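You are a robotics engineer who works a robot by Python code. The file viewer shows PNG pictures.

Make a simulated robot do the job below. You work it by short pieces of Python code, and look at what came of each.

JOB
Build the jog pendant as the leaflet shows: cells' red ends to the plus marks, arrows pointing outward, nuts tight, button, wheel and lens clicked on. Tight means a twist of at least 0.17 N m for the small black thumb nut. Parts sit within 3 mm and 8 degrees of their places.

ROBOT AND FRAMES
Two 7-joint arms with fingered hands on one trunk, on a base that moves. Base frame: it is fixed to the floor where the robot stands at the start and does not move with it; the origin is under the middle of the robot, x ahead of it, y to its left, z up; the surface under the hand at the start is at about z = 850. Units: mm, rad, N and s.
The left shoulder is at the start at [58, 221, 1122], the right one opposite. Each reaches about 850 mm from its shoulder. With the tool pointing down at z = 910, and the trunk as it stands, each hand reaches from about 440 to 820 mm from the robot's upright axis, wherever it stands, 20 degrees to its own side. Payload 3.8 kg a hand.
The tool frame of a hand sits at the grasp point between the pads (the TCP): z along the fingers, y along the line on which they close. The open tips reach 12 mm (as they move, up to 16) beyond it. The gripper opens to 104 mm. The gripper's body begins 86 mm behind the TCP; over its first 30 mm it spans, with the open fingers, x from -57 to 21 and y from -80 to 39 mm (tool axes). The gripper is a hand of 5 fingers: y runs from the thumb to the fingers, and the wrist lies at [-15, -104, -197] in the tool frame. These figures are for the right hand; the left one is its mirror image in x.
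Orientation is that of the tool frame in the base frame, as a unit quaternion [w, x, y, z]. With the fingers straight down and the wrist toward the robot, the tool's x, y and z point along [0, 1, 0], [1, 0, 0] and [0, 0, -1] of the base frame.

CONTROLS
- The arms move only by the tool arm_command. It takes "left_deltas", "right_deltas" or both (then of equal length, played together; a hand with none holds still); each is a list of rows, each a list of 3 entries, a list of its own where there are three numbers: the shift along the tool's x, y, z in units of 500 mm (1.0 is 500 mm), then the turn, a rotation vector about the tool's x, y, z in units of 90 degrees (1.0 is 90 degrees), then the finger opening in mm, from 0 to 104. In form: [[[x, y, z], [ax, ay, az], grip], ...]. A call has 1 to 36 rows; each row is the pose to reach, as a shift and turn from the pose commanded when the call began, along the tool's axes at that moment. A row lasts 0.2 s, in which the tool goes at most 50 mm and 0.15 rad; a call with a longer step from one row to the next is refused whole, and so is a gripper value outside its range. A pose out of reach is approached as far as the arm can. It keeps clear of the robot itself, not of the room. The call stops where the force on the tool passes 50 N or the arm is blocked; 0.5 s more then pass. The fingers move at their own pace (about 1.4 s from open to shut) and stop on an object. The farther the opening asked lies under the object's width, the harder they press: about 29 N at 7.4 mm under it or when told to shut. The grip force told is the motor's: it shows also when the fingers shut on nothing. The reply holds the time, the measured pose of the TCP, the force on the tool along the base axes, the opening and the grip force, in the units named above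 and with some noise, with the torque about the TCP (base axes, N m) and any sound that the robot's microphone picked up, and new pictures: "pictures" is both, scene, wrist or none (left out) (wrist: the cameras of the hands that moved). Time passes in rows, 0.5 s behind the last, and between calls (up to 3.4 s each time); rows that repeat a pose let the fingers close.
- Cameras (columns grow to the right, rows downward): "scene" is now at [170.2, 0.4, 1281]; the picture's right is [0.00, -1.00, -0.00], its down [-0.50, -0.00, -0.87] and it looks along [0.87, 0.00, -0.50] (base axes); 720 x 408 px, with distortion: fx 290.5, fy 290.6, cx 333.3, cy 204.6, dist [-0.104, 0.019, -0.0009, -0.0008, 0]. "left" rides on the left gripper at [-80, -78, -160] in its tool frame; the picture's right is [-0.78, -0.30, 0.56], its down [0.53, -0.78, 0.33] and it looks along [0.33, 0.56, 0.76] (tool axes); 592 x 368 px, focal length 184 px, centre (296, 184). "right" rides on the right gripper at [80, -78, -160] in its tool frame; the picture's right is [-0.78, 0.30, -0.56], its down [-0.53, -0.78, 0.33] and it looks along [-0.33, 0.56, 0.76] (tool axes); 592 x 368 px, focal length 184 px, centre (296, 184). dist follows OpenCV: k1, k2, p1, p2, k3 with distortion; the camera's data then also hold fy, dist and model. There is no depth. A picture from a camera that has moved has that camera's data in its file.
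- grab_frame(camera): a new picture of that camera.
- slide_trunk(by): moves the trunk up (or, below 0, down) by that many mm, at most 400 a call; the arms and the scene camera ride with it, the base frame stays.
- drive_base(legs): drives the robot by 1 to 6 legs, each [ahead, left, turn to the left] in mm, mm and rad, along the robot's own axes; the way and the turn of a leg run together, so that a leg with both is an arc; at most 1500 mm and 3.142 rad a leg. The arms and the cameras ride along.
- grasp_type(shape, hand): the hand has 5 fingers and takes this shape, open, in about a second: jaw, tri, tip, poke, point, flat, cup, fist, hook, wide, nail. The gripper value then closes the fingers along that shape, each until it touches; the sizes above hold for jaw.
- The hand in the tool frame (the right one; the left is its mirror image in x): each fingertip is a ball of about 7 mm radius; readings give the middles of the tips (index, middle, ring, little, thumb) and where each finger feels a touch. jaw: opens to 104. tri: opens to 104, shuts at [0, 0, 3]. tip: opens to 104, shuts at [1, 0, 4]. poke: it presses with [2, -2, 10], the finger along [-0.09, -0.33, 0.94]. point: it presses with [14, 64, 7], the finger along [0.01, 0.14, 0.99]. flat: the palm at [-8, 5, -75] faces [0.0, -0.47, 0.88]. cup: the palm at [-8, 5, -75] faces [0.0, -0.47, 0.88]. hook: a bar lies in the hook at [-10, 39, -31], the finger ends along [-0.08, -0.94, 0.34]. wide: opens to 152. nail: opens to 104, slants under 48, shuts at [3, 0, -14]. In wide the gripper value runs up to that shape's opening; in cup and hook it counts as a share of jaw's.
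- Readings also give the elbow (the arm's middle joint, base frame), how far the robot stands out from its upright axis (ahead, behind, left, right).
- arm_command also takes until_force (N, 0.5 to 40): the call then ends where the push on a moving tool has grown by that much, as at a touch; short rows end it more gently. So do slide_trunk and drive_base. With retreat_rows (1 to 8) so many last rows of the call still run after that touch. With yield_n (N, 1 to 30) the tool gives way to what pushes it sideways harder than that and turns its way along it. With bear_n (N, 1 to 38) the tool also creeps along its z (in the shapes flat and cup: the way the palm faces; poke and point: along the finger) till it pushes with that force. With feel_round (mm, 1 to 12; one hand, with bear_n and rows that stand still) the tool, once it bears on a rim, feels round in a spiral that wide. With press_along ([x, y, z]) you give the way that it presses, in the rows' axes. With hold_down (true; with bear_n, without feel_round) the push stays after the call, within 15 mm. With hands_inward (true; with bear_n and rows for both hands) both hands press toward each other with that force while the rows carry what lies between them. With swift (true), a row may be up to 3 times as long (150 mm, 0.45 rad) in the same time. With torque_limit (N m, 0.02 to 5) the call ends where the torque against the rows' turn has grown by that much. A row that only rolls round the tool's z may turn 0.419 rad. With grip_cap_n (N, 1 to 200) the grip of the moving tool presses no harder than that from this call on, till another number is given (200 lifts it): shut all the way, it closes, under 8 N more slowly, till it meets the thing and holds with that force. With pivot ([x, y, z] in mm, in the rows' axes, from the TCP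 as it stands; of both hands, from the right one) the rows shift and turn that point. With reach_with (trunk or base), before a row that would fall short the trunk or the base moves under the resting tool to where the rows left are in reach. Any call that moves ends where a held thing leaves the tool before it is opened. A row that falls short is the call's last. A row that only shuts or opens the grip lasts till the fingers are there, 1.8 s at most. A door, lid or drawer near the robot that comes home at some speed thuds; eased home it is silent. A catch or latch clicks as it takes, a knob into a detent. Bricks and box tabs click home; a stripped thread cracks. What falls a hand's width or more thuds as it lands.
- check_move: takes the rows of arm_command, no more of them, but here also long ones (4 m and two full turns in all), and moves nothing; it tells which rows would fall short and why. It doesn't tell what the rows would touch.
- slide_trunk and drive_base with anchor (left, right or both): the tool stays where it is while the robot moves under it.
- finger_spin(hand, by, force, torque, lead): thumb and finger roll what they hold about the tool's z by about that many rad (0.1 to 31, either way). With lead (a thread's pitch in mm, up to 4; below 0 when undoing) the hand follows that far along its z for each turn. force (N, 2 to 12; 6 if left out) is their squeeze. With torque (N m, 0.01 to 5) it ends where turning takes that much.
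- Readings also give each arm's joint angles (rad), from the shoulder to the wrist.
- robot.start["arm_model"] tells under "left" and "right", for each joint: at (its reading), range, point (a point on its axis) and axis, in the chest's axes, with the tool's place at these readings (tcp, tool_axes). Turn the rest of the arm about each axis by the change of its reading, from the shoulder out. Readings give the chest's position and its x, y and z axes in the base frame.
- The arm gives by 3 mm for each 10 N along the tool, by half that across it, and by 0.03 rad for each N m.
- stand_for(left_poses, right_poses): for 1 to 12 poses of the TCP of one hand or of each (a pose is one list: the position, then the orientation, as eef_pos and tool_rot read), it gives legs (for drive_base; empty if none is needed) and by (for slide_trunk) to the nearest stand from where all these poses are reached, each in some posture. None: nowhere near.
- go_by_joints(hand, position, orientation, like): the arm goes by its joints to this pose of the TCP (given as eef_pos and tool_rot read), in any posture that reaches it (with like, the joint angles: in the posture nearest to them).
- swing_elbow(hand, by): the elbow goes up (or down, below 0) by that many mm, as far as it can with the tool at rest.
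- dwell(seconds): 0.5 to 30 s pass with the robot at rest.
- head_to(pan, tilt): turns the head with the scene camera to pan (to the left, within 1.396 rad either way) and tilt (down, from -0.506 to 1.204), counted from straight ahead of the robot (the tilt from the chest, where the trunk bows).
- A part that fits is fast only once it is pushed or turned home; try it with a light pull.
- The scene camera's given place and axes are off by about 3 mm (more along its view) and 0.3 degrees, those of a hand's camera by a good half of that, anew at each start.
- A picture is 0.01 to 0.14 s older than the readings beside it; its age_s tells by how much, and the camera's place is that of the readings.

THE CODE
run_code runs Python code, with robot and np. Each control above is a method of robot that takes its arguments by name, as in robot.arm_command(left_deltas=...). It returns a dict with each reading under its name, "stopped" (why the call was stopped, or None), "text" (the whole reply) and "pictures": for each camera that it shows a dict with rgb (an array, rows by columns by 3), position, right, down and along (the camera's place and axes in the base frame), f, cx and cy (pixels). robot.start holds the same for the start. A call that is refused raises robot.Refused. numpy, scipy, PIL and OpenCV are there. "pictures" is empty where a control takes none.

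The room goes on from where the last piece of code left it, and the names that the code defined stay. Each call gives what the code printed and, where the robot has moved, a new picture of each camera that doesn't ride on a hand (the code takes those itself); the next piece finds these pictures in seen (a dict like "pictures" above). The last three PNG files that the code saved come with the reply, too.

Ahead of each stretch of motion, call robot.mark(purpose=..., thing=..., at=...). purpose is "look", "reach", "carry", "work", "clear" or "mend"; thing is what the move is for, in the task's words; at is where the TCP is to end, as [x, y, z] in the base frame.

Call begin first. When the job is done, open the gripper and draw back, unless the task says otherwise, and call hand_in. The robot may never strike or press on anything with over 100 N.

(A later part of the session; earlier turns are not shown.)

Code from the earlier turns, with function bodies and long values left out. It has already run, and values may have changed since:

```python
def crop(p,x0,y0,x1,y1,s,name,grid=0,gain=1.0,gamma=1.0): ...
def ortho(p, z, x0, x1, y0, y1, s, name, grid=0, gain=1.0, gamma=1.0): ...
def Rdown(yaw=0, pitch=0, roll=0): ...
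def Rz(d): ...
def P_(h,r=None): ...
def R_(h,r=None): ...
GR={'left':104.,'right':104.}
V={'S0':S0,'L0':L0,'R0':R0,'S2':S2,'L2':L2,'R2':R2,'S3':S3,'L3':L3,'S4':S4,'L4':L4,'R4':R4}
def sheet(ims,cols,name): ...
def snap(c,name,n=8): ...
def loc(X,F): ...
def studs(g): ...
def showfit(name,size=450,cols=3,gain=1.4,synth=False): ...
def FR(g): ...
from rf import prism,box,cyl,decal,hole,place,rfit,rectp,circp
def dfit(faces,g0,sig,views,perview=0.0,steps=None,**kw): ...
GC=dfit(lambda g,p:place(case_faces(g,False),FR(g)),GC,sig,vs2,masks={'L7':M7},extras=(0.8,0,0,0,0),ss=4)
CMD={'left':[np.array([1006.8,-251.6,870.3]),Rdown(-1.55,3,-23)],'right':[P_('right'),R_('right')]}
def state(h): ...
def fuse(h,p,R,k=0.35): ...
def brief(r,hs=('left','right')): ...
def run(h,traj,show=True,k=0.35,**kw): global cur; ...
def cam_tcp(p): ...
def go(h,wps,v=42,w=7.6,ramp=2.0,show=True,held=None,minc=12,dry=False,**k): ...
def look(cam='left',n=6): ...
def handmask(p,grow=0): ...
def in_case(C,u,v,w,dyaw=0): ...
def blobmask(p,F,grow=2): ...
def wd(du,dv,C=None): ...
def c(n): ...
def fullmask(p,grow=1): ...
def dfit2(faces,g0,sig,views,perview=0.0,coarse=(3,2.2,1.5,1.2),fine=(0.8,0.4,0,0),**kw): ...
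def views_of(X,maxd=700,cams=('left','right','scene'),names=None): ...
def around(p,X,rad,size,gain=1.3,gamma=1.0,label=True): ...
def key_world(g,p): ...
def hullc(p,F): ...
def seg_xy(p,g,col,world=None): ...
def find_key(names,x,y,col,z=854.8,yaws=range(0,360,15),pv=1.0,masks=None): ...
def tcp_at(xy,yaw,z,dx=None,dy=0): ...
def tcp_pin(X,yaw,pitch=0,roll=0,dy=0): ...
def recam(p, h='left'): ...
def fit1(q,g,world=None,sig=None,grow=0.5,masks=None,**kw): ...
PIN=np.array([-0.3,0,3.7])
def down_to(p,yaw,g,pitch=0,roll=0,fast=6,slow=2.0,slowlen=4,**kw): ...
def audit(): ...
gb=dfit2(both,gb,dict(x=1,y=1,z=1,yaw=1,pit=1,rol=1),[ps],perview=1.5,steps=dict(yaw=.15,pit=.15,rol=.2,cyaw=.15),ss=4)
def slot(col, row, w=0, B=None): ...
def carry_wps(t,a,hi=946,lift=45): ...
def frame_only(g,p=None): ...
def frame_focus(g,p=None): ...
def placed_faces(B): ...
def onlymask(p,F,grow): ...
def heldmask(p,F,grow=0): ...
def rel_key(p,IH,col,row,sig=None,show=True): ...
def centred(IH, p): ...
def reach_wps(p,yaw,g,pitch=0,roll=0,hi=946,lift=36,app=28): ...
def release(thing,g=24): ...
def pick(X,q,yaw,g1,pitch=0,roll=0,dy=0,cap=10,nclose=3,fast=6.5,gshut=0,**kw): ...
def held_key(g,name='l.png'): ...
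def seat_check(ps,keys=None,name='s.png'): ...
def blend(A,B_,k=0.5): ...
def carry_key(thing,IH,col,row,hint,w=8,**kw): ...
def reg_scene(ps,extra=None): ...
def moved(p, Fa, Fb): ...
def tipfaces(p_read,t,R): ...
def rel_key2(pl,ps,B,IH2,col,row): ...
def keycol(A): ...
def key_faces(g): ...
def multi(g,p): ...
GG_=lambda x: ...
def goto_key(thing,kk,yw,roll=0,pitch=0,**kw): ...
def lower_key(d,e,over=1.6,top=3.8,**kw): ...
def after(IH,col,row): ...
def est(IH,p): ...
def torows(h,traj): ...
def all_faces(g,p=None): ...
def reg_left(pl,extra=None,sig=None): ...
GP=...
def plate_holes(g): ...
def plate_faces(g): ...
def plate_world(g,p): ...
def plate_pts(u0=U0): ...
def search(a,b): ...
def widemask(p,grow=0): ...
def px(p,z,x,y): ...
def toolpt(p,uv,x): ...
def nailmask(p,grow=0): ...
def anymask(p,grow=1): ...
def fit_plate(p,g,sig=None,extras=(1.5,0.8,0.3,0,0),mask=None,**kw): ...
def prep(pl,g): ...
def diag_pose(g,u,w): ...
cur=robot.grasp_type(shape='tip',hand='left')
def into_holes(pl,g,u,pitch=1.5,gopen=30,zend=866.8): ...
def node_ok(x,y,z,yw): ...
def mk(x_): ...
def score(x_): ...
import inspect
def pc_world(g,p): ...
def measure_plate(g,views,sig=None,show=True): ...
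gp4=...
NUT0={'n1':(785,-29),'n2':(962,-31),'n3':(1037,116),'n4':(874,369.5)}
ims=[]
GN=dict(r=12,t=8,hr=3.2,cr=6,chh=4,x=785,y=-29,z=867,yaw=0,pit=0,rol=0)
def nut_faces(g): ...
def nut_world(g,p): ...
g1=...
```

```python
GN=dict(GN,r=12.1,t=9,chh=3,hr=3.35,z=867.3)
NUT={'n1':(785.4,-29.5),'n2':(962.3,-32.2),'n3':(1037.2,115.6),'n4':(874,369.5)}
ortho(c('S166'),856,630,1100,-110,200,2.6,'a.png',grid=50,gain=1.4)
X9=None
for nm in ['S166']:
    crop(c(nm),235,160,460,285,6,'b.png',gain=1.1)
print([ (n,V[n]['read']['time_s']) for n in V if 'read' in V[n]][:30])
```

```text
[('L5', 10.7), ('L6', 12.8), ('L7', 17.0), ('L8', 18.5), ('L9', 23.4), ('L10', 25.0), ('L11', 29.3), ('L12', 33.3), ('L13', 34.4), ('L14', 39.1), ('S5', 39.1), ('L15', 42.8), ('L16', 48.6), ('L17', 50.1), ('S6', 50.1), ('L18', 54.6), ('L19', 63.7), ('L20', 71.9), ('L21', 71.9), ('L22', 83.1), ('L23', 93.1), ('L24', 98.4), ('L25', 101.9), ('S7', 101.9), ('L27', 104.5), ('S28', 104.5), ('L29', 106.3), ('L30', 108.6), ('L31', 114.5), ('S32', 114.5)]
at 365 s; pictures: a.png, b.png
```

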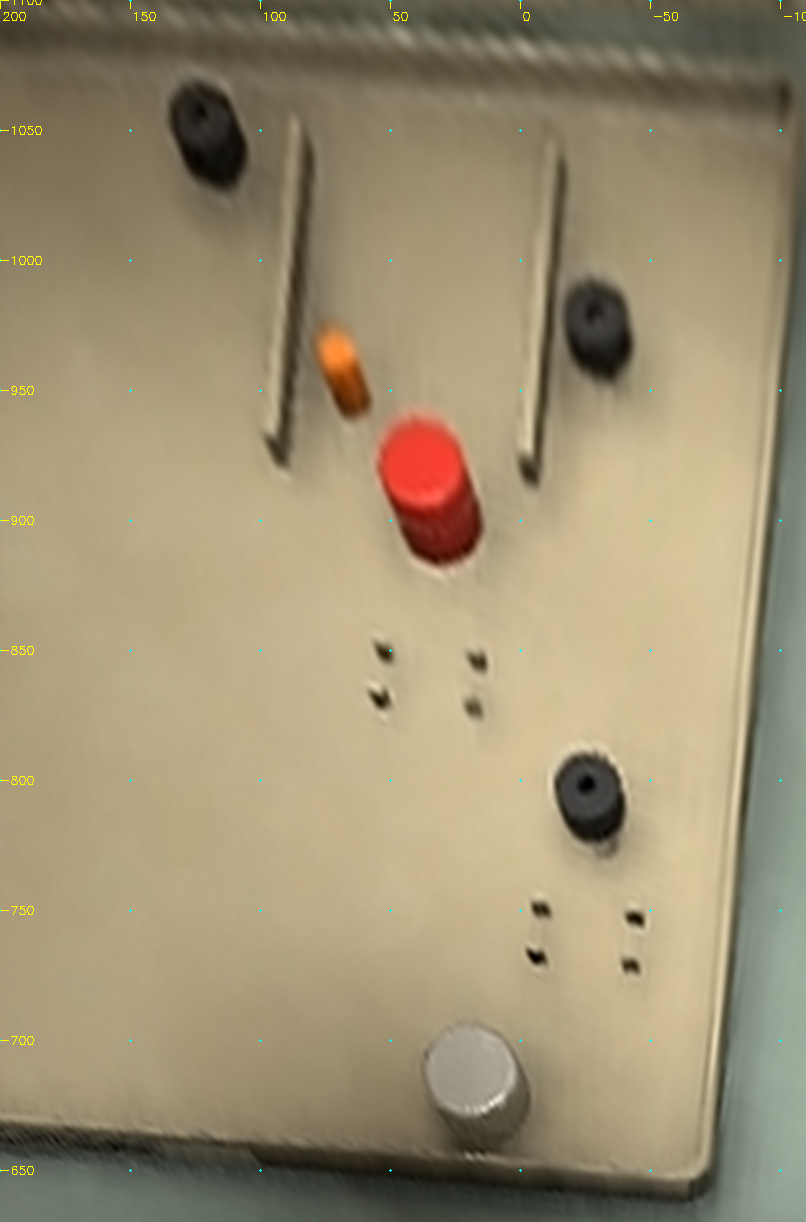

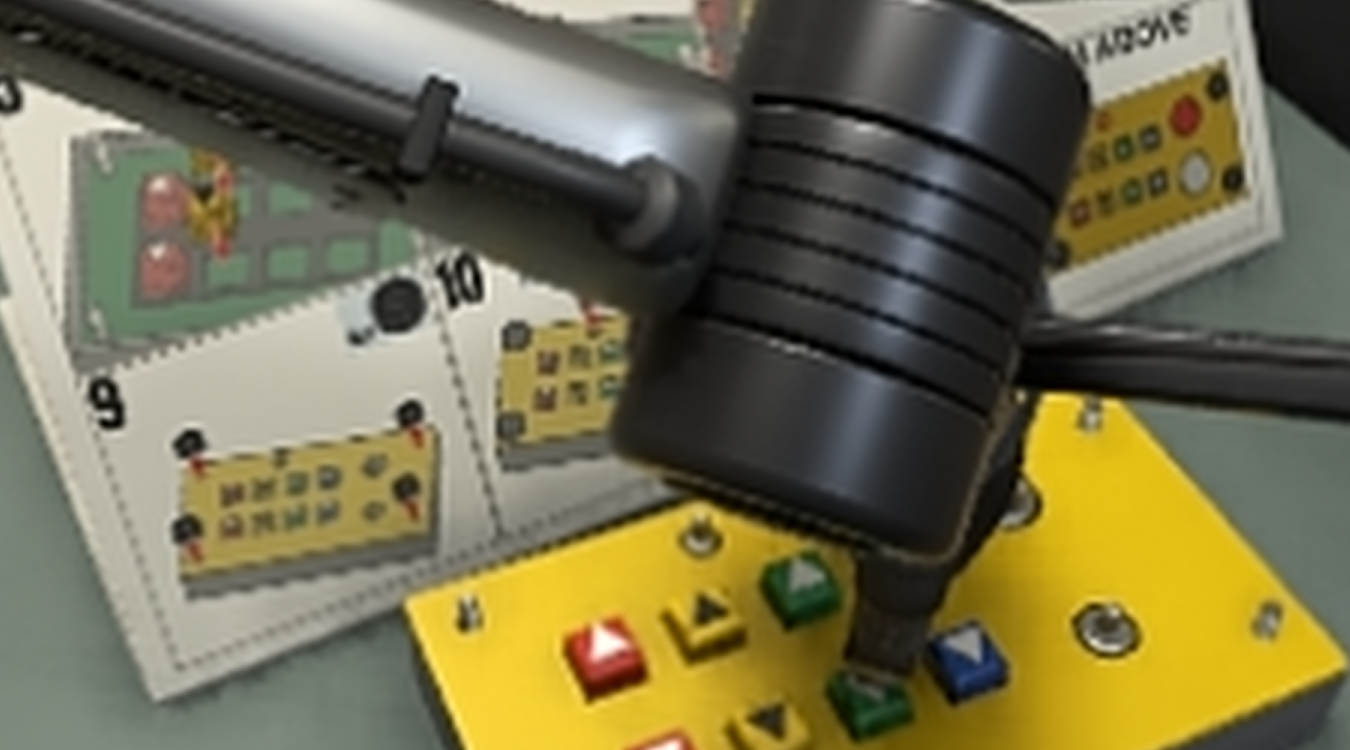

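```python
print(PIN)
def nut_fit(pl,g,sig=None,show=True,name='a.png',**kw):
    q=recam(pl)
    g=dfit(nut_world,g,sig or dict(x=2.5,y=2.5,z=0.8),[q],masks={q['name']:handmask(c(q['name']),0.7)},steps=dict(pit=1,rol=1),extras=kw.pop('extras',(2,1.2,0.6,0.3,0,0)),ss=4,**kw)
    if show: showfit(name,520,2,1.8)
    return g,q
yaw=-6
p=tcp_pin([*NUT['n1'],873.5],yaw)
robot.mark(purpose='reach',thing='black thumb nut',at=tcp_pin([*NUT['n1'],864.3],yaw).round(1).tolist())
wp=reach_wps(p,yaw,37,lift=30)
r=go('left',wp)
pl=look('left',6)
gn,q=nut_fit(pl,dict(GN,x=NUT['n1'][0],y=NUT['n1'][1]))
print('tcp',q['tcp'],'cmd',CMD['left'][0],cur['left_fingertips'])
```

```text
[-0.3  0.   3.7]
clear leaf-hand,leaf-arm,back,left [ 20. 138. 271. 115.] held [] elbow zmin 1133.0 end [ 565.  299. 1133.] rows 13 
t=368.3 stop=None
 left: p=[786.1, -27.8, 877.8] ypr=[-6.2, -0.2, -0.2] F=[0.0, 0.0, -0.9] T=[0.0, -0.01, 0.02] w=35.9 gf=0.2 elbow=[561.2, 299.5, 1127.7]
{'x': 786.26, 'y': -29.97, 'z': 867.58} [] res [8.0] 0s
tcp [785.68 -28.24 877.56] cmd [785.67 -28.71 877.41] [[0.7, 26.0, 4.0], [8.2, -3.8, -46.8], [25.1, -6.3, -55.6], [35.9, -8.5, -61.6], [0.7, -25.6, 2.5]]
at 368 s; pictures: scene, a.png
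```

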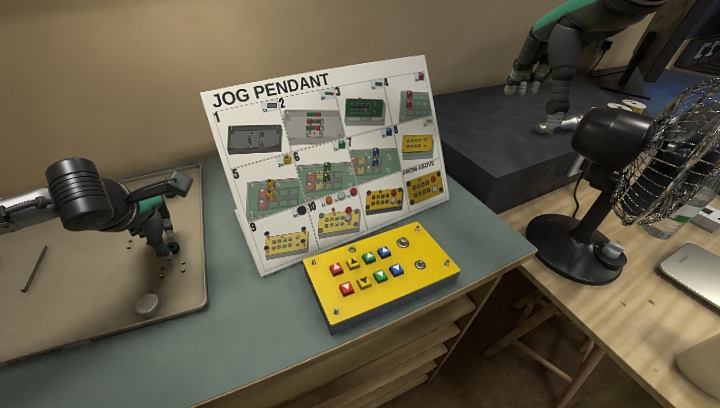

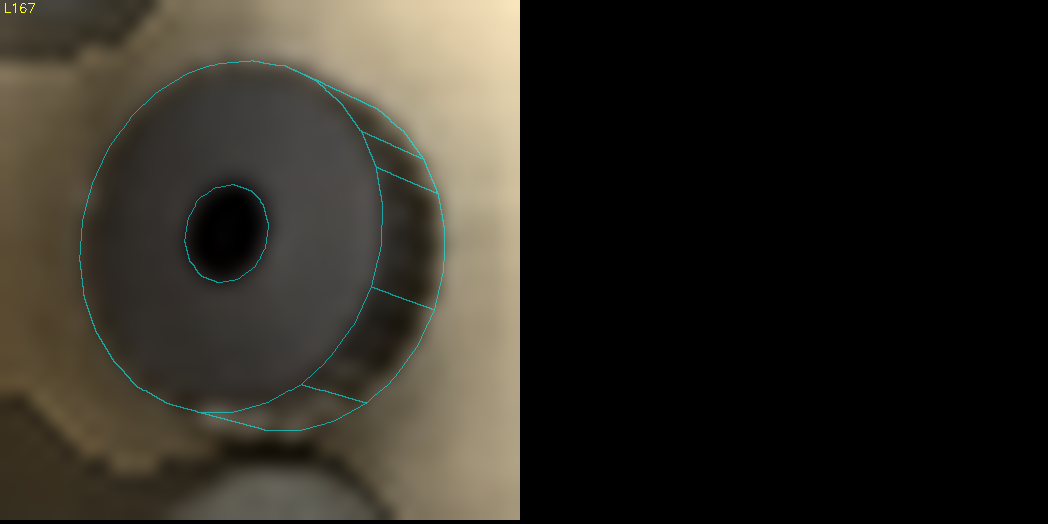

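```python
psA=look('scene',8)
r=pick([gn['x'],gn['y'],864.3],q,yaw,36,cap=9,nclose=3)
pl=look('left',6)
gn2,q=nut_fit(pl,gn,sig=dict(x=2,y=2,z=1.5,pit=4,rol=4))
def nut_in(gn,pl,q=None):
    t,R=cam_tcp(pl)
    if q is not None: t=q['tcp']
    o,Rp=FR(gn); a=R.T@(o-t); ax=R.T@(-Rp[:,2]); print('nut top in tool',a.round(2),'axis tilt x,y deg',np.degrees(ax[:2]).round(1)); return a,ax
nut_in(gn2,pl,q)
```

```text
t=371.1 stop=None
 left: p=[785.6, -30.6, 868.4] ypr=[-6.2, -0.1, -0.1] F=[0.0, 0.0, -0.3] T=[0.03, 0.01, 0.01] w=18.3 gf=9.1 elbow=[565.5, 300.0, 1127.1]
 EXTRA: left_mean force: [0.35, 0.1, 0.61] | left_touch: [[-0.3, 10.1, 4.2], -, -, -, [-0.5, -14.1, 3.4]] | right_mean force: [0.21, -0.21, 0.13]
[[0.1, 15.5, 4.2], [8.4, -2.5, -55.1], [25.4, -5.5, -62.9], [35.7, -7.1, -68.1], [-0.2, -19.5, 3.6]]
{'x': 785.38, 'y': -29.42, 'z': 866.03, 'pit': 1.21, 'rol': 0.99} [] res [7.6] 1s
nut top in tool [ 0.63 -0.77  1.74] axis tilt x,y deg [1.3 0.9]
at 371 s; pictures: scene, a.png
```

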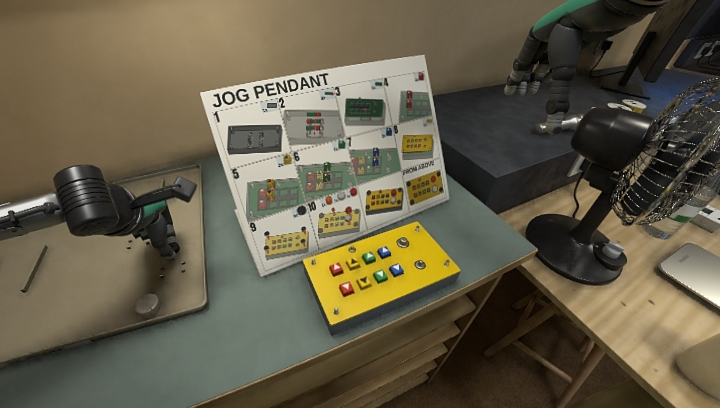

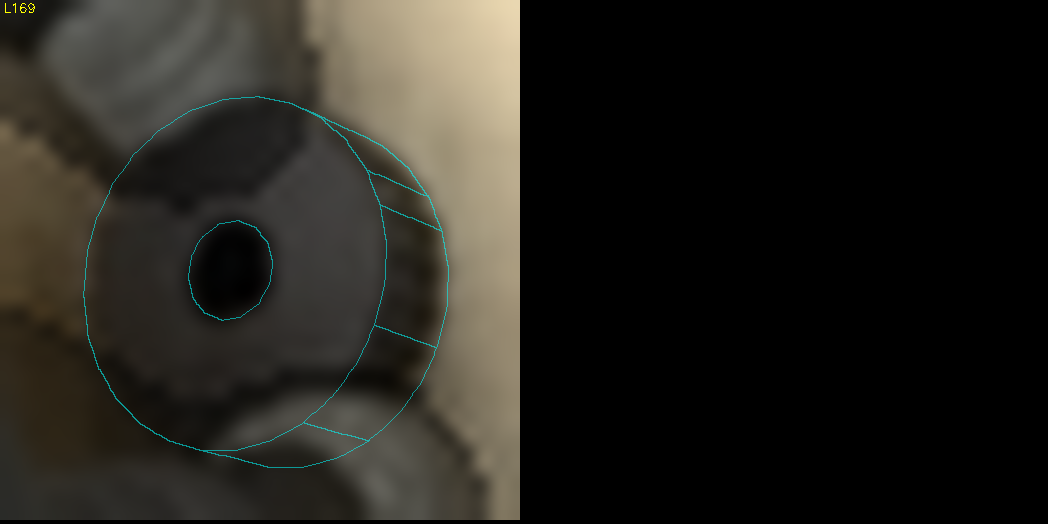

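```python
GA=dict(x=575.0,y=-339.1,z=886.3,yaw=-2.75,pit=0,rol=0,sh=11.2,sr=2.9,pdu=0,pdv=0,pdy=0)
for i,(u,v) in enumerate(studs(GC)): GA['s%du'%i]=u; GA['s%dv'%i]=v
B0=dict(gb,x=0,y=0,z=-9.7,yaw=90,pit=0,rol=0)
KEYS_LOC=placed_faces(B0)
EXTRA_LOC={}
def asm_faces(g):
    F=box(0,0,220,120,-32.6,-2.6,'case','cs')
    F+=place(plate_faces(GP),(np.array([g['pdu'],g['pdv'],0.]),Rz(g['pdy'])))
    for i in range(4):
        if 's%d'%i not in EXTRA_LOC: F+=cyl(g['s%du'%i],g['s%dv'%i],g['sr'],-2,g['sh'],'stud','st%d'%i,12,grp=2)
    for n in 'bwl':
        if n not in EXTRA_LOC: F+=cyl(gb[n+'u'],gb[n+'v'],gb[n+'r'],-2,gb[n+'h']-9.7,'post',n+'1',16,grp=2)+cyl(gb[n+'u'],gb[n+'v'],gb[n+'r2'],gb[n+'h']-9.7,gb[n+'h2']-9.7,'post',n+'2',12,grp=2)
    for v in EXTRA_LOC.values(): F=F+v
    return F+KEYS_LOC
def asm_world(g,p): return place(asm_faces(g),FR(g))
vs=[psA,c('L165')]
sig=dict(x=1,y=1,z=1,yaw=.5,pit=.4,rol=.4,sh=1.5,pdu=.5,pdv=.5,pdy=.3)
for i in range(4): sig['s%du'%i]=0.6; sig['s%dv'%i]=0.6
GA1=dfit(asm_world,GA,sig,vs,perview=1.0,masks={p['name']:fullmask(p) for p in vs},steps=dict(yaw=.15,pit=.15,rol=.2,pdy=.15),ss=4,extras=(1.2,0.6,0.3,0,0))
showfit('a.png',750,2,1.2)
```

```text
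{'x': 575.19, 'y': -339.13, 'z': 886.99, 'yaw': -2.83, 'pit': -0.21, 'rol': 0.43, 'sh': 10.18, 'pdu': -0.23, 'pdv': -0.11, 'pdy': 0.03, 's0u': -95.74, 's0v': -46.24, 's1u': -95.53, 's1v': 45.89, 's2u': 94.9, 's2v': 40.01, 's3u': 95.34, 's3v': -41.4} [-0.22  0.01  0.57  0.41 -0.04  0.13] res [17.4, 16.5] 65s
at 371 s; pictures: a.png
```

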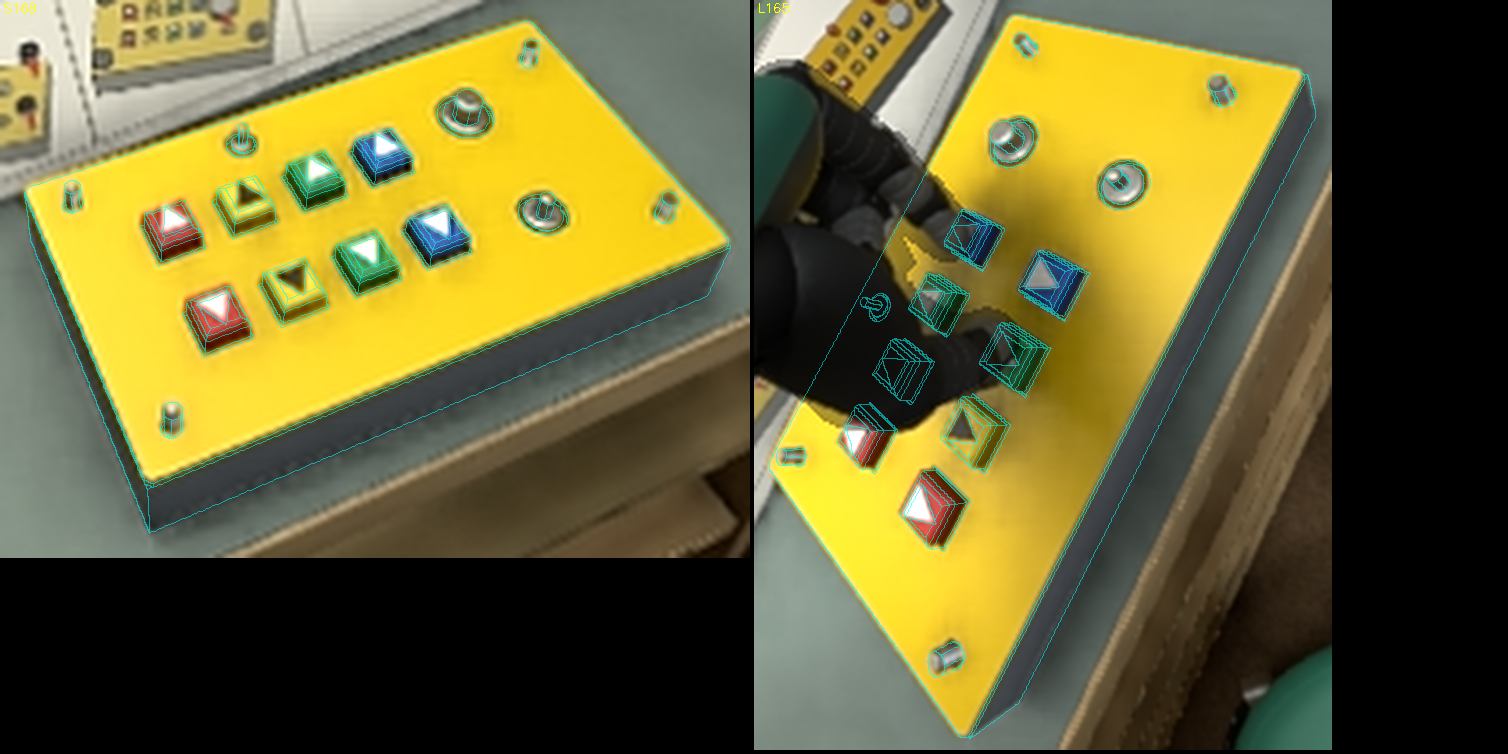

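```python
ASM=dict(GA,x=575.1,y=-339.15,z=886.5,yaw=-2.78,sh=10.8,s2u=95.6,s2v=41.0,s3u=95.7,s3v=-41.3)
STUD=[(ASM['s%du'%i],ASM['s%dv'%i]) for i in range(4)]
def on_asm(u,v,w,A=None): return in_case(A or ASM,u,v,w)[0]
def carry_part(thing,uv,wtop,IHt,yaw,wend,hi=946,lift=40,pitch=0,roll=0):
    a=np.array([yaw,pitch,roll],float); t=on_asm(*uv,wtop)-Rdown(*a)@IHt
    robot.mark(purpose='carry',thing=thing,at=(t-[0,0,wtop-wend]).round(1).tolist())
    return go('left',carry_wps(t,a,hi=hi,lift=lift))
def meas_on(gpart,world,uv,IHt,sig=None,show=True,gain=1.3):
    pl=look('left',8); q=recam(pl); X=q['tcp']+q['Rt']@IHt
    gp=dict(gpart,x=X[0],y=X[1],z=X[2],pit=0,rol=0); hm=handmask(pl,1.0)
    A=dfit(asm_world,ASM,dict(x=2,y=2,z=1.5,yaw=0.4,pit=0.3,rol=0.3),[q],masks={q['name']:hm|blobmask(q,world(gp,q),4)},steps=dict(yaw=.2,pit=.2,rol=.2),extras=(2,1.2,0.6,0,0),ss=4)
    if show: m_,x_,Vs_=dfit.last; im1=Vs_[0].show(m_(x_,Vs_[0].p),640,1.2,False)
    gp=dfit(world,gp,sig or dict(x=1.5,y=1.5,z=0.8,pit=3,rol=3),[q],masks={q['name']:handmask(pl,0.3)},steps=dict(pit=1,rol=1),extras=(1.5,1,0.5,0,0),ss=4)
    if show: m_,x_,Vs_=dfit.last; sheet([im1,Vs_[0].show(m_(x_,Vs_[0].p),640,gain+0.5,False)],2,'a.png')
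    d=loc(FR(gp)[0],FR(A))-[uv[0],uv[1],0]; print('part top rel. to post: du,dv,w',d.round(2)); IH=nut_in(gp,pl,q)[0]
    print('pinch mid rel. to post',(loc(q['tcp']+q['Rt']@PIN,FR(A))-[uv[0],uv[1],0]).round(2))
    return d,gp,A,q,IH
IHn=np.array([0.3,-1.2,1.0])
r=carry_part('black thumb nut onto the near left stud',STUD[0],28,IHn,-3,20)
d,gn,A,q,IH=meas_on(GN,nut_world,STUD[0],IHn)
```

```text
t=374.0 stop=None
 left: p=[535.3, -242.9, 914.8] ypr=[-2.7, 0.2, 0.2] F=[0.4, 0.5, 0.0] T=[-0.03, 0.0, 0.02] w=18.3 gf=9.1 elbow=[641.5, 11.2, 1212.4]
 EXTRA: left_touch: [[0.7, 10.9, 4.6], -, -, -, [-1.3, -13.0, 3.2]]
{'x': 574.59, 'y': -338.57, 'z': 887.75, 'yaw': -2.83, 'pit': -0.22, 'rol': 0.12} [] res [17.0] 24s
{'x': 535.77, 'y': -241.52, 'z': 913.43, 'pit': -1.05, 'rol': -1.57} [] res [10.9] 0s
part top rel. to post: du,dv,w [ 1.09  2.5  26.14]
nut top in tool [0.78 0.14 1.73] axis tilt x,y deg [-1.2 -1.8]
pinch mid rel. to post [ 2.15  2.37 24.16]
at 374 s; pictures: scene, a.png
```

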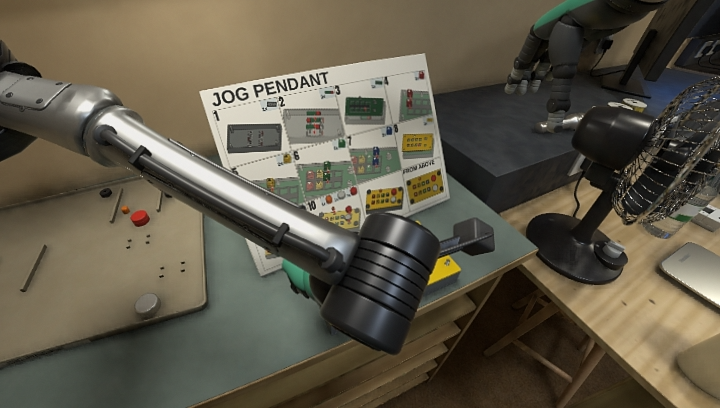

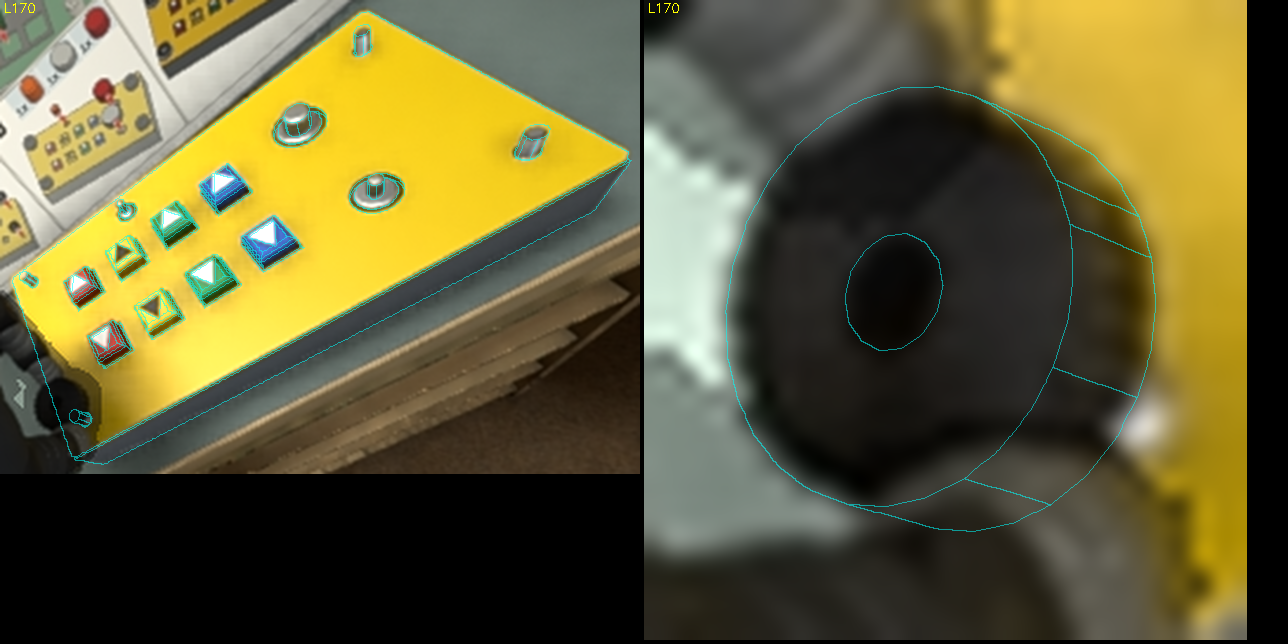

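```python
def nudge(du,dv,dz,n=2,**kw):
    s=state('left'); e=s.copy(); e[:2]+=wd(du,dv); e[2]+=dz
    return run('left',np.array([s+(e-s)*k for k in np.linspace(0,1,n+1)[1:]]),k=0.1,**kw)
r=nudge(-1.5,-2.05,-2.0,until_force=3)
IHn=np.array([0.35,-0.3,1.0])
d,gn,A,q,IH=meas_on(GN,nut_world,STUD[0],IHn,sig=dict(x=1.5,y=1.5,z=0.15,pit=3,rol=3))
```

```text
t=374.7 stop=None
 left: p=[534.1, -241.0, 912.4] ypr=[-2.7, 0.2, 0.1] F=[-0.1, 1.1, 0.1] T=[-0.02, 0.0, -0.02] w=18.3 gf=9.2 elbow=[640.2, 10.9, 1212.1]
 EXTRA: left_touch: [[-0.1, 10.9, 3.6], -, -, -, [-1.0, -14.1, 3.1]]
{'x': 574.3, 'y': -338.29, 'z': 887.51, 'yaw': -2.91, 'pit': -0.16, 'rol': -0.14} [] res [17.9] 29s
{'x': 533.57, 'y': -240.14, 'z': 911.94, 'pit': -0.42, 'rol': -2.19} [] res [12.1] 0s
part top rel. to post: du,dv,w [ 0.12  0.27 24.58]
nut top in tool [ 0.44 -0.21  1.04] axis tilt x,y deg [-0.7 -2.4]
pinch mid rel. to post [ 0.84  0.5  21.92]
at 375 s; pictures: scene, a.png
```

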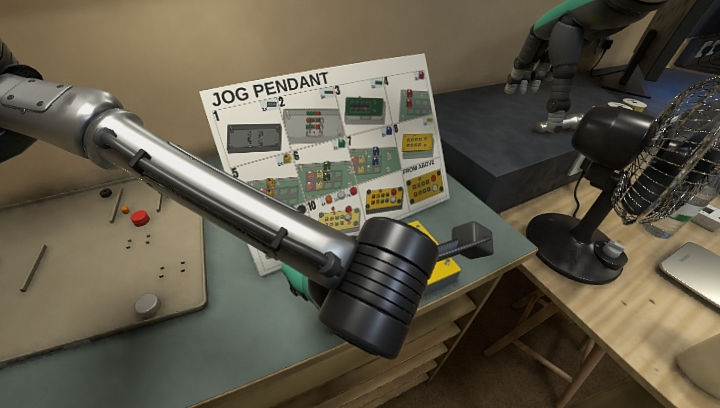

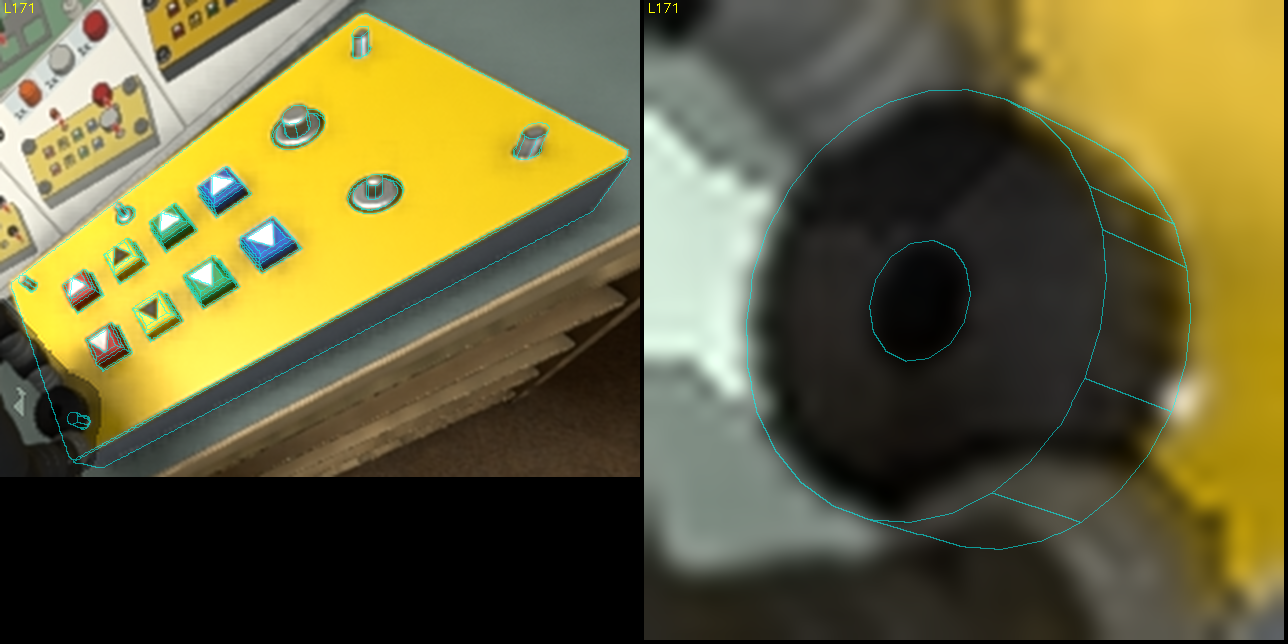

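```python
r=nudge(-0.15,-0.25,-11,n=8,until_force=2.5)
d,gn,A,q,IH=meas_on(GN,nut_world,STUD[0],IHn,sig=dict(x=1.5,y=1.5,z=0.4,pit=3,rol=3))
```

```text
t=376.8 stop=stopped in row 8 (left hand): the force on the tool changed by as much as was asked; the commanded pose now lies on the row's line, as far along as the tool got
 left: p=[534.4, -239.8, 903.9] ypr=[-2.7, 0.2, 0.2] F=[2.8, -1.1, -0.5] T=[0.0, -0.05, -0.01] w=18.4 gf=8.6 elbow=[638.2, 8.7, 1206.1]
 EXTRA: left_touch: [[0.3, 12.1, 4.6], -, -, -, [-0.8, -12.9, 2.7]] | stopped in row 8 (left hand): the force on the tool changed by as much as was asked; the commanded pose now lies on the row's line, as far along as the tool got
{'x': 575.13, 'y': -337.96, 'z': 887.12, 'yaw': -2.83, 'pit': -0.11, 'rol': 0.18} [] res [17.2] 35s
{'x': 534.88, 'y': -239.51, 'z': 902.68, 'pit': -1.62, 'rol': -2.97} [] res [11.5] 1s
part top rel. to post: du,dv,w [-0.31  0.99 15.89]
nut top in tool [0.42 0.52 0.93] axis tilt x,y deg [-1.9 -3.2]
pinch mid rel. to post [ 0.4   0.47 13.11]
at 377 s; pictures: scene, a.png
```

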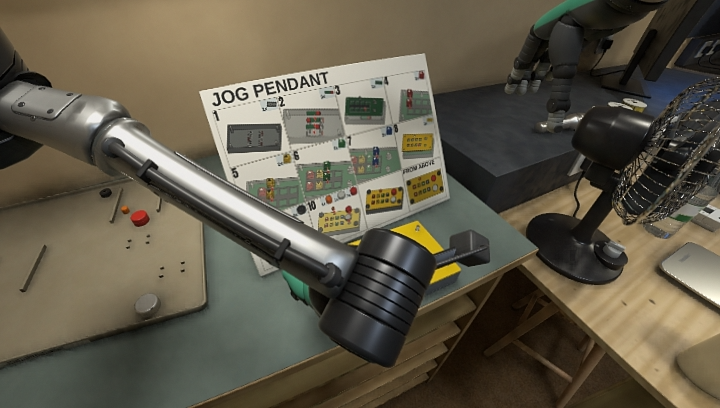

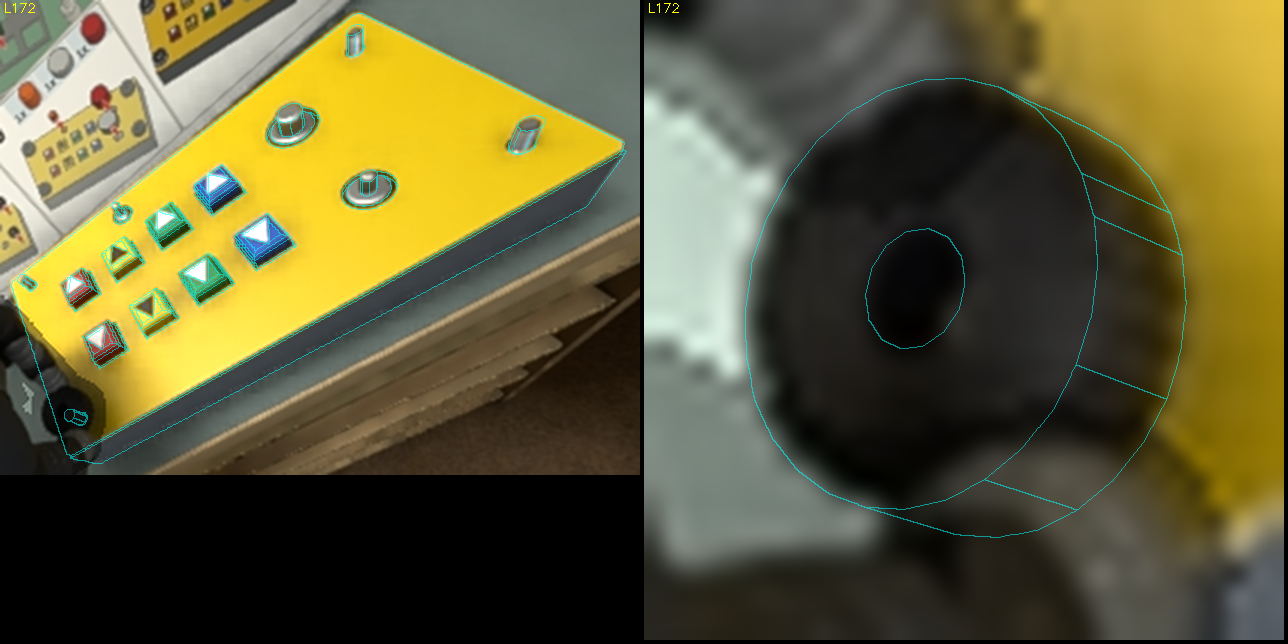

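```python
def spin(by,**kw):
    global cur
    r=robot.finger_spin(hand='left',by=by,**kw); cur=r
    GR['left']=float(r['left_grip_width']); fuse('left',P_('left'),R_('left'),1.0); brief(r,('left',)); print(r['left_fingertips'][0],r['left_fingertips'][4]); return r
robot.mark(purpose='work',thing='black thumb nut, screw it tight',at=(P_('left')-[0,0,3.5]).round(1).tolist())
r=spin(6.3,force=6,torque=0.22,lead=1.5)
print(r['text'][-900:])
```

```text
t=401.2 stop=None
 left: p=[533.6, -240.2, 902.3] ypr=[-2.7, 0.2, 0.2] F=[0.1, -0.1, 0.3] T=[-0.02, 0.0, 0.03] w=28.3 gf=0.0 elbow=[640.7, 6.3, 1204.4]
 EXTRA: fingers rolled: 6.283 | strokes: 12
[-0.9, 20.5, 4.6] [0.8, -23.0, 2.0]
.5, -64.5], [0.8, -23.0, 2.0]]
left_joint angles: [2.094, 0.363, -1.869, 2.311, 1.264, -1.714, 2.41]
left_elbow: [640.7, 6.3, 1204.4]
right_eef_pos: [557.8, -532.7, 1121.1]
right_tool_rot: [0.0, 0.869, 0.494, -0.002]
right_force: [0.1, 0.7, -2.1]
right_ft_torque: [-0.01, 0.0, 0.03]
right_grip_width: 103.9
right_grip_force: 0.1
right_shape: jaw
right_fingertips: [[6.1, 57.9, 3.1], [-10.8, 58.5, 2.9], [-28.4, 58.7, -0.6], [-42.9, 57.3, -19.0], [0.9, -59.1, 1.7]]
right_joint angles: [1.698, 0.885, -0.901, 1.852, -1.951, 1.772, -2.358]
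right_elbow: [210.7, -586.7, 1126.1]
trunk travel left (down, up): [-198.0, 258.0]
robot x, y, heading: [206.7, -83.0, -0.541]
stands out: [610.0, 391.0, 369.0, 511.0]
chest position: [222.2, -90.3, 1125.0]
chest axes: [[0.8455, -0.5046, -0.1748], [0.5125, 0.8587, 0.0001], [0.15, -0.0896, 0.9846]]
head pan, tilt: [0.098, 0.55]
fingers rolled: 6.283
strokes: 12
at 401 s; pictures: scene
```

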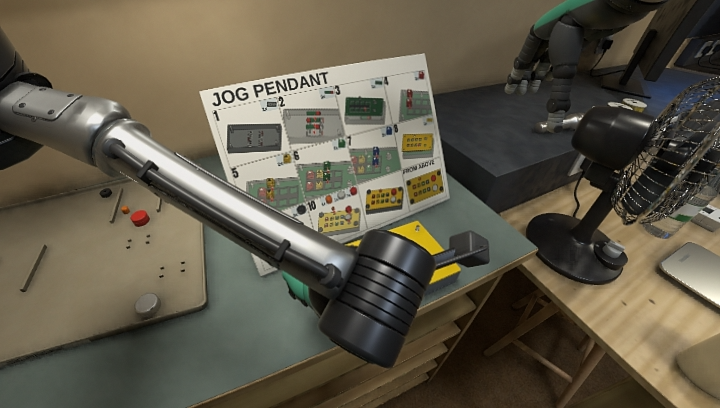

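```python
def meas_h(uv,w0,gpart=None,world=None,A0=None,lat=0.5,show=True):
    gpart=gpart or GN; world=world or nut_world
    pl=look('left',8); q=recam(pl); A0=A0 or ASM; X=on_asm(*uv,w0,A0); gp=dict(gpart,x=X[0],y=X[1],z=X[2],pit=0,rol=0)
    A=dfit(asm_world,A0,dict(x=2,y=2,z=1.5,yaw=0.4,pit=0.3,rol=0.3),[q],masks={q['name']:handmask(pl,1)|blobmask(q,world(gp,q),4)},steps=dict(yaw=.2,pit=.2,rol=.2),extras=(1.5,0.6,0,0),ss=4)
    X=on_asm(*uv,w0,A); gp.update(x=X[0],y=X[1],z=X[2])
    gp=dfit(world,gp,dict(x=lat,y=lat,z=3,pit=2,rol=2),[q],masks={q['name']:handmask(pl,0.3)},steps=dict(pit=1,rol=1),extras=(1.5,1,0.5,0,0),ss=4)
    if show: m_,x_,Vs_=dfit.last; sheet([around(q,X,30,560,1.5),Vs_[0].show(m_(x_,Vs_[0].p),560,1.9,False)],2,'a.png')
    d=loc(FR(gp)[0],FR(A))-[uv[0],uv[1],0]; pm=loc(q['tcp']+q['Rt']@PIN,FR(A))-[uv[0],uv[1],0]
    print('top rel. to post',d.round(2),'| height if on the axis',end=' ')
    rr=FR(A)[1].T@(FR(gp)[0]-q['position']); k=-(d[:2]@rr[:2])/(rr[:2]@rr[:2]); e=d+k*rr; print(e.round(2),'| pinch mid',pm.round(2))
    return d,e,pm,A,q
d,e,pm,A,q=meas_h(STUD[0],14,A0=A)
```

```text
{'x': 575.18, 'y': -338.39, 'z': 886.96, 'yaw': -2.89, 'pit': -0.03, 'rol': 0.09} [] res [17.1] 25s
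{'x': 534.85, 'y': -240.23, 'z': 901.24, 'pit': -1.95, 'rol': -1.63} [] res [15.1] 1s
top rel. to post [ 0.01  0.78 14.4 ] | height if on the axis [ 0.4   0.41 15.16] | pinch mid [ 0.19 -0.08 12.13]
at 401 s; pictures: a.png
```

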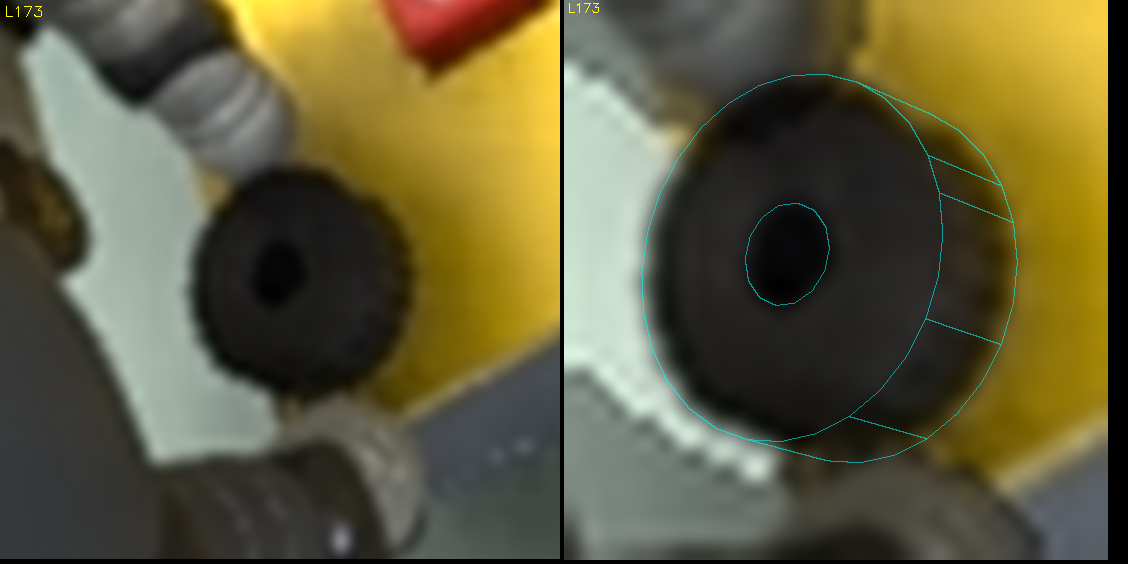

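```python
r=spin(15,force=6,torque=0.22,lead=1.2)
d,e,pm,A,q=meas_h(STUD[0],12.5,A0=A)
```

```text
t=457.5 stop=None
 left: p=[535.6, -237.8, 898.8] ypr=[-38.5, 0.1, 0.2] F=[-0.7, 0.7, 3.2] T=[-0.04, -0.07, 0.0] w=30.6 gf=0.0 elbow=[662.9, 97.5, 1126.6]
 EXTRA: left_mean force: [1.07, 1.32, 3.85] | left_touch: [[-4.2, 20.9, 12.5], -, -, -, -] | right_mean force: [-0.01, -0.07, -0.06] | fingers rolled: 15.01 | strokes: 23
[-0.6, 19.7, 2.7] [-0.8, -21.8, 3.1]
{'x': 575.33, 'y': -339.06, 'z': 886.85, 'yaw': -2.83, 'pit': -0.12, 'rol': 0.08} [] res [17.9] 14s
{'x': 534.67, 'y': -241.56, 'z': 899.35, 'pit': 0.63, 'rol': -1.97} [] res [12.6] 0s
top rel. to post [ 0.66  0.59 12.76] | height if on the axis [ 0.73  0.11 13.46] | pinch mid [-3.08  1.41  8.34]
at 458 s; pictures: scene, a.png
```

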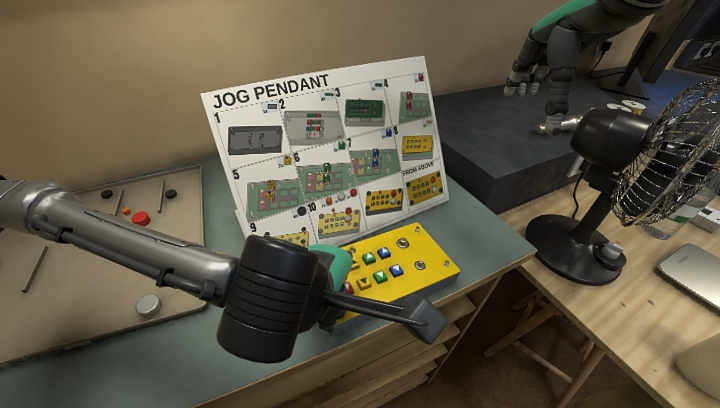

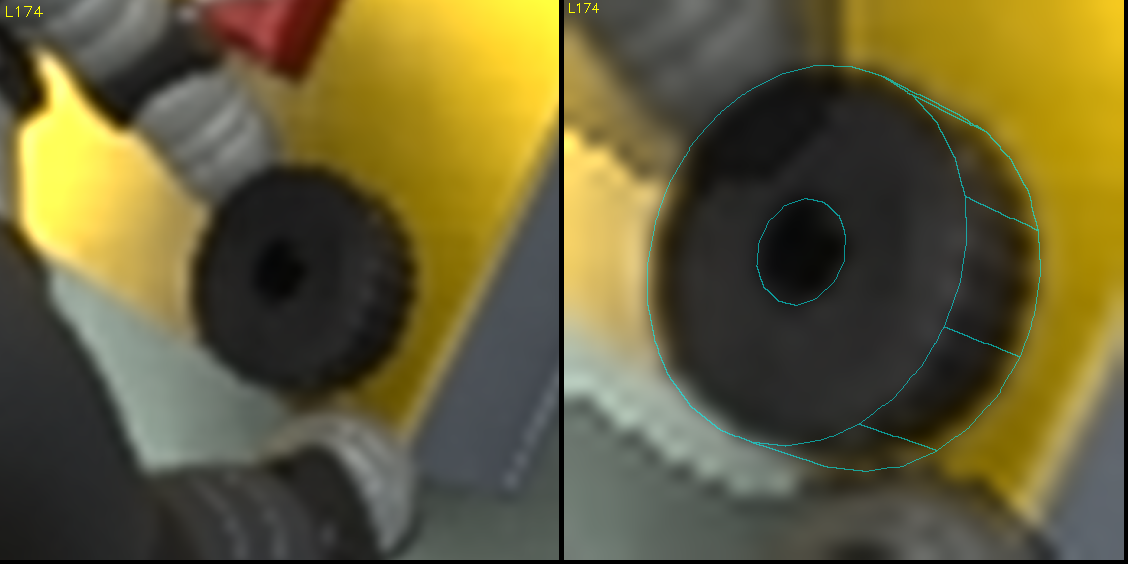

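```python
print(r['text']); print({k:v for k,v in r.items() if k not in('text','pictures') and not k.startswith(('left_','right_'))})
```

```text
time_s: 457.5
left_eef_pos: [535.6, -237.8, 898.8]
left_tool_rot: [0.0, 0.901, 0.435, 0.002]
left_force: [-0.7, 0.7, 3.2]
left_mean force: [1.07, 1.32, 3.85]
left_ft_torque: [-0.04, -0.07, 0.0]
left_grip_width: 30.6
left_grip_force: 0.0
left_shape: tip
left_fingertips: [[-0.6, 19.7, 2.7], [9.3, -2.1, -59.0], [24.9, -4.1, -65.9], [37.0, -5.3, -70.9], [-0.8, -21.8, 3.1]]
left_touch: [[-4.2, 20.9, 12.5], -, -, -, -]
left_joint angles: [1.789, 0.703, -1.702, 2.484, 0.866, -1.546, 1.684]
left_elbow: [662.9, 97.5, 1126.6]
right_eef_pos: [557.5, -532.5, 1121.3]
right_tool_rot: [0.0, 0.869, 0.494, -0.002]
right_force: [-0.1, -0.7, 0.7]
right_mean force: [-0.01, -0.07, -0.06]
right_ft_torque: [-0.02, 0.0, -0.05]
right_grip_width: 103.9
right_grip_force: 0.1
right_shape: jaw
right_fingertips: [[6.1, 57.9, 3.1], [-10.8, 58.5, 2.9], [-28.4, 58.7, -0.6], [-42.9, 57.3, -19.0], [0.9, -59.1, 1.7]]
right_joint angles: [1.691, 0.887, -0.902, 1.854, -1.953, 1.766, -2.358]
right_elbow: [209.3, -587.3, 1129.5]
trunk travel left (down, up): [-200.0, 256.0]
robot x, y, heading: [206.7, -83.0, -0.541]
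stands out: [610.0, 391.0, 448.0, 512.0]
chest position: [223.0, -89.6, 1127.0]
chest axes: [[0.8459, -0.5049, -0.1717], [0.5125, 0.8587, 0.0], [0.1474, -0.088, 0.9851]]
head pan, tilt: [0.098, 0.55]
fingers rolled: 15.01
strokes: 23
{'stopped': None, 'time_s': 457.5, 'trunk travel left (down, up)': [-200.0, 256.0], 'robot x, y, heading': [206.7, -83.0, -0.541], 'stands out': [610.0, 391.0, 448.0, 512.0], 'chest position': [223.0, -89.6, 1127.0], 'chest axes': [[0.8459, -0.5049, -0.1717], [0.5125, 0.8587, 0.0], [0.1474, -0.088, 0.9851]], 'head pan, tilt': [0.098, 0.55], 'fingers rolled': 15.01, 'strokes': 23}
at 458 s; pictures: none, as the robot has not moved
```

```python
s=state('left'); e=s.copy(); e[:2]+=wd(3.4,-1.2); e[2]+=1.2; e[6]=29
m=s+(e-s)*0.5; m[2]=e[2]; e2=e.copy(); e2[6]=0
r=run('left',np.array([m,e,e2,e2]),grip_cap_n=18,k=0.15)
print(r['left_fingertips'][0],r['left_fingertips'][4])
def torq(n=8):
    T_=[];F_=[]
    for i in range(n):
        x=robot.grab_frame(camera='left'); T_.append(x['left_ft_torque']); F_.append(x['left_force'])
    print('mean torque',np.mean(T_,0).round(3),'+-',(np.std(T_,0)/np.sqrt(n)).round(3),'force',np.mean(F_,0).round(1)); return np.mean(T_,0)
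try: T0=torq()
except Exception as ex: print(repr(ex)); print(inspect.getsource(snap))
```

```text
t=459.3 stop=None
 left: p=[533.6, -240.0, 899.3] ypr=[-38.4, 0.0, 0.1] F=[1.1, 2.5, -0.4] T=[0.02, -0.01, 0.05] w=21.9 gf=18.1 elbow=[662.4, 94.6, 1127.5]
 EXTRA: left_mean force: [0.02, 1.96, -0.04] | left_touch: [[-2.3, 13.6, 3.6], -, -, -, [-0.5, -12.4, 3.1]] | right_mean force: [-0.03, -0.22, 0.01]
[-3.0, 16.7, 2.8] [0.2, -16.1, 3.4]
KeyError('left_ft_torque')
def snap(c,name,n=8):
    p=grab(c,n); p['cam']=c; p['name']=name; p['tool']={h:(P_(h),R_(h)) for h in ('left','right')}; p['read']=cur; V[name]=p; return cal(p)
at 459 s; pictures: scene
```

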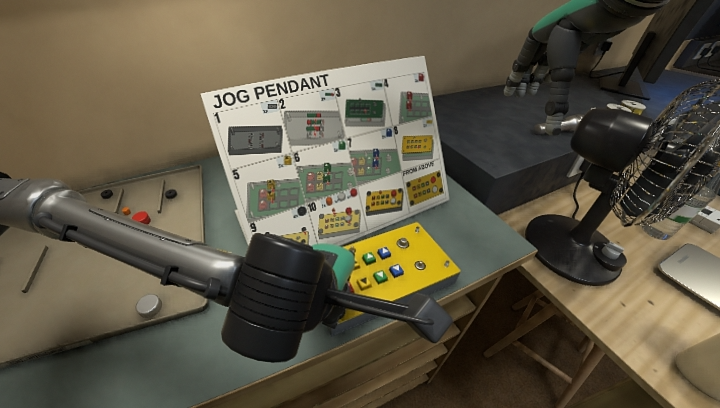

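```python
plb=look('left',8)
def twist(deg,step=3.0,lim=0.22,dz=0,axis=None,**kw):
    s=state('left'); n=int(np.ceil(abs(deg)/step)); X=s[:3]+Rdown(*s[3:6])@(PIN if axis is None else axis); tr=[]
    for k in np.linspace(0,1,n+1)[1:]:
        t=s.copy(); t[3]-=deg*k; t[:3]=X-Rdown(*t[3:6])@(PIN if axis is None else axis)-[0,0,dz*k]; tr.append(t)
    r=run('left',np.array(tr),torque_limit=lim,k=0.2,**kw); print(r['left_fingertips'][0],r['left_fingertips'][4]); return r
r=twist(42)
pl=look('left',8)
X=on_asm(*STUD[0],12); sheet([around(plb,X,26,600,1.9),around(pl,X,26,600,1.9)],2,'a.png')
```

```text
t=462.9 stop=None
 left: p=[531.3, -240.2, 898.4] ypr=[-80.2, 0.1, 0.1] F=[-5.0, 0.4, 0.2] T=[-0.02, 0.03, 0.07] w=21.0 gf=18.0 elbow=[646.6, 171.7, 1127.0]
 EXTRA: left_touch: [[-1.0, 9.8, 3.2], -, -, -, [1.0, -9.3, 1.7]]
[-2.9, 13.0, 3.5] [-1.8, -13.5, 2.4]
at 463 s; pictures: scene, a.png
```

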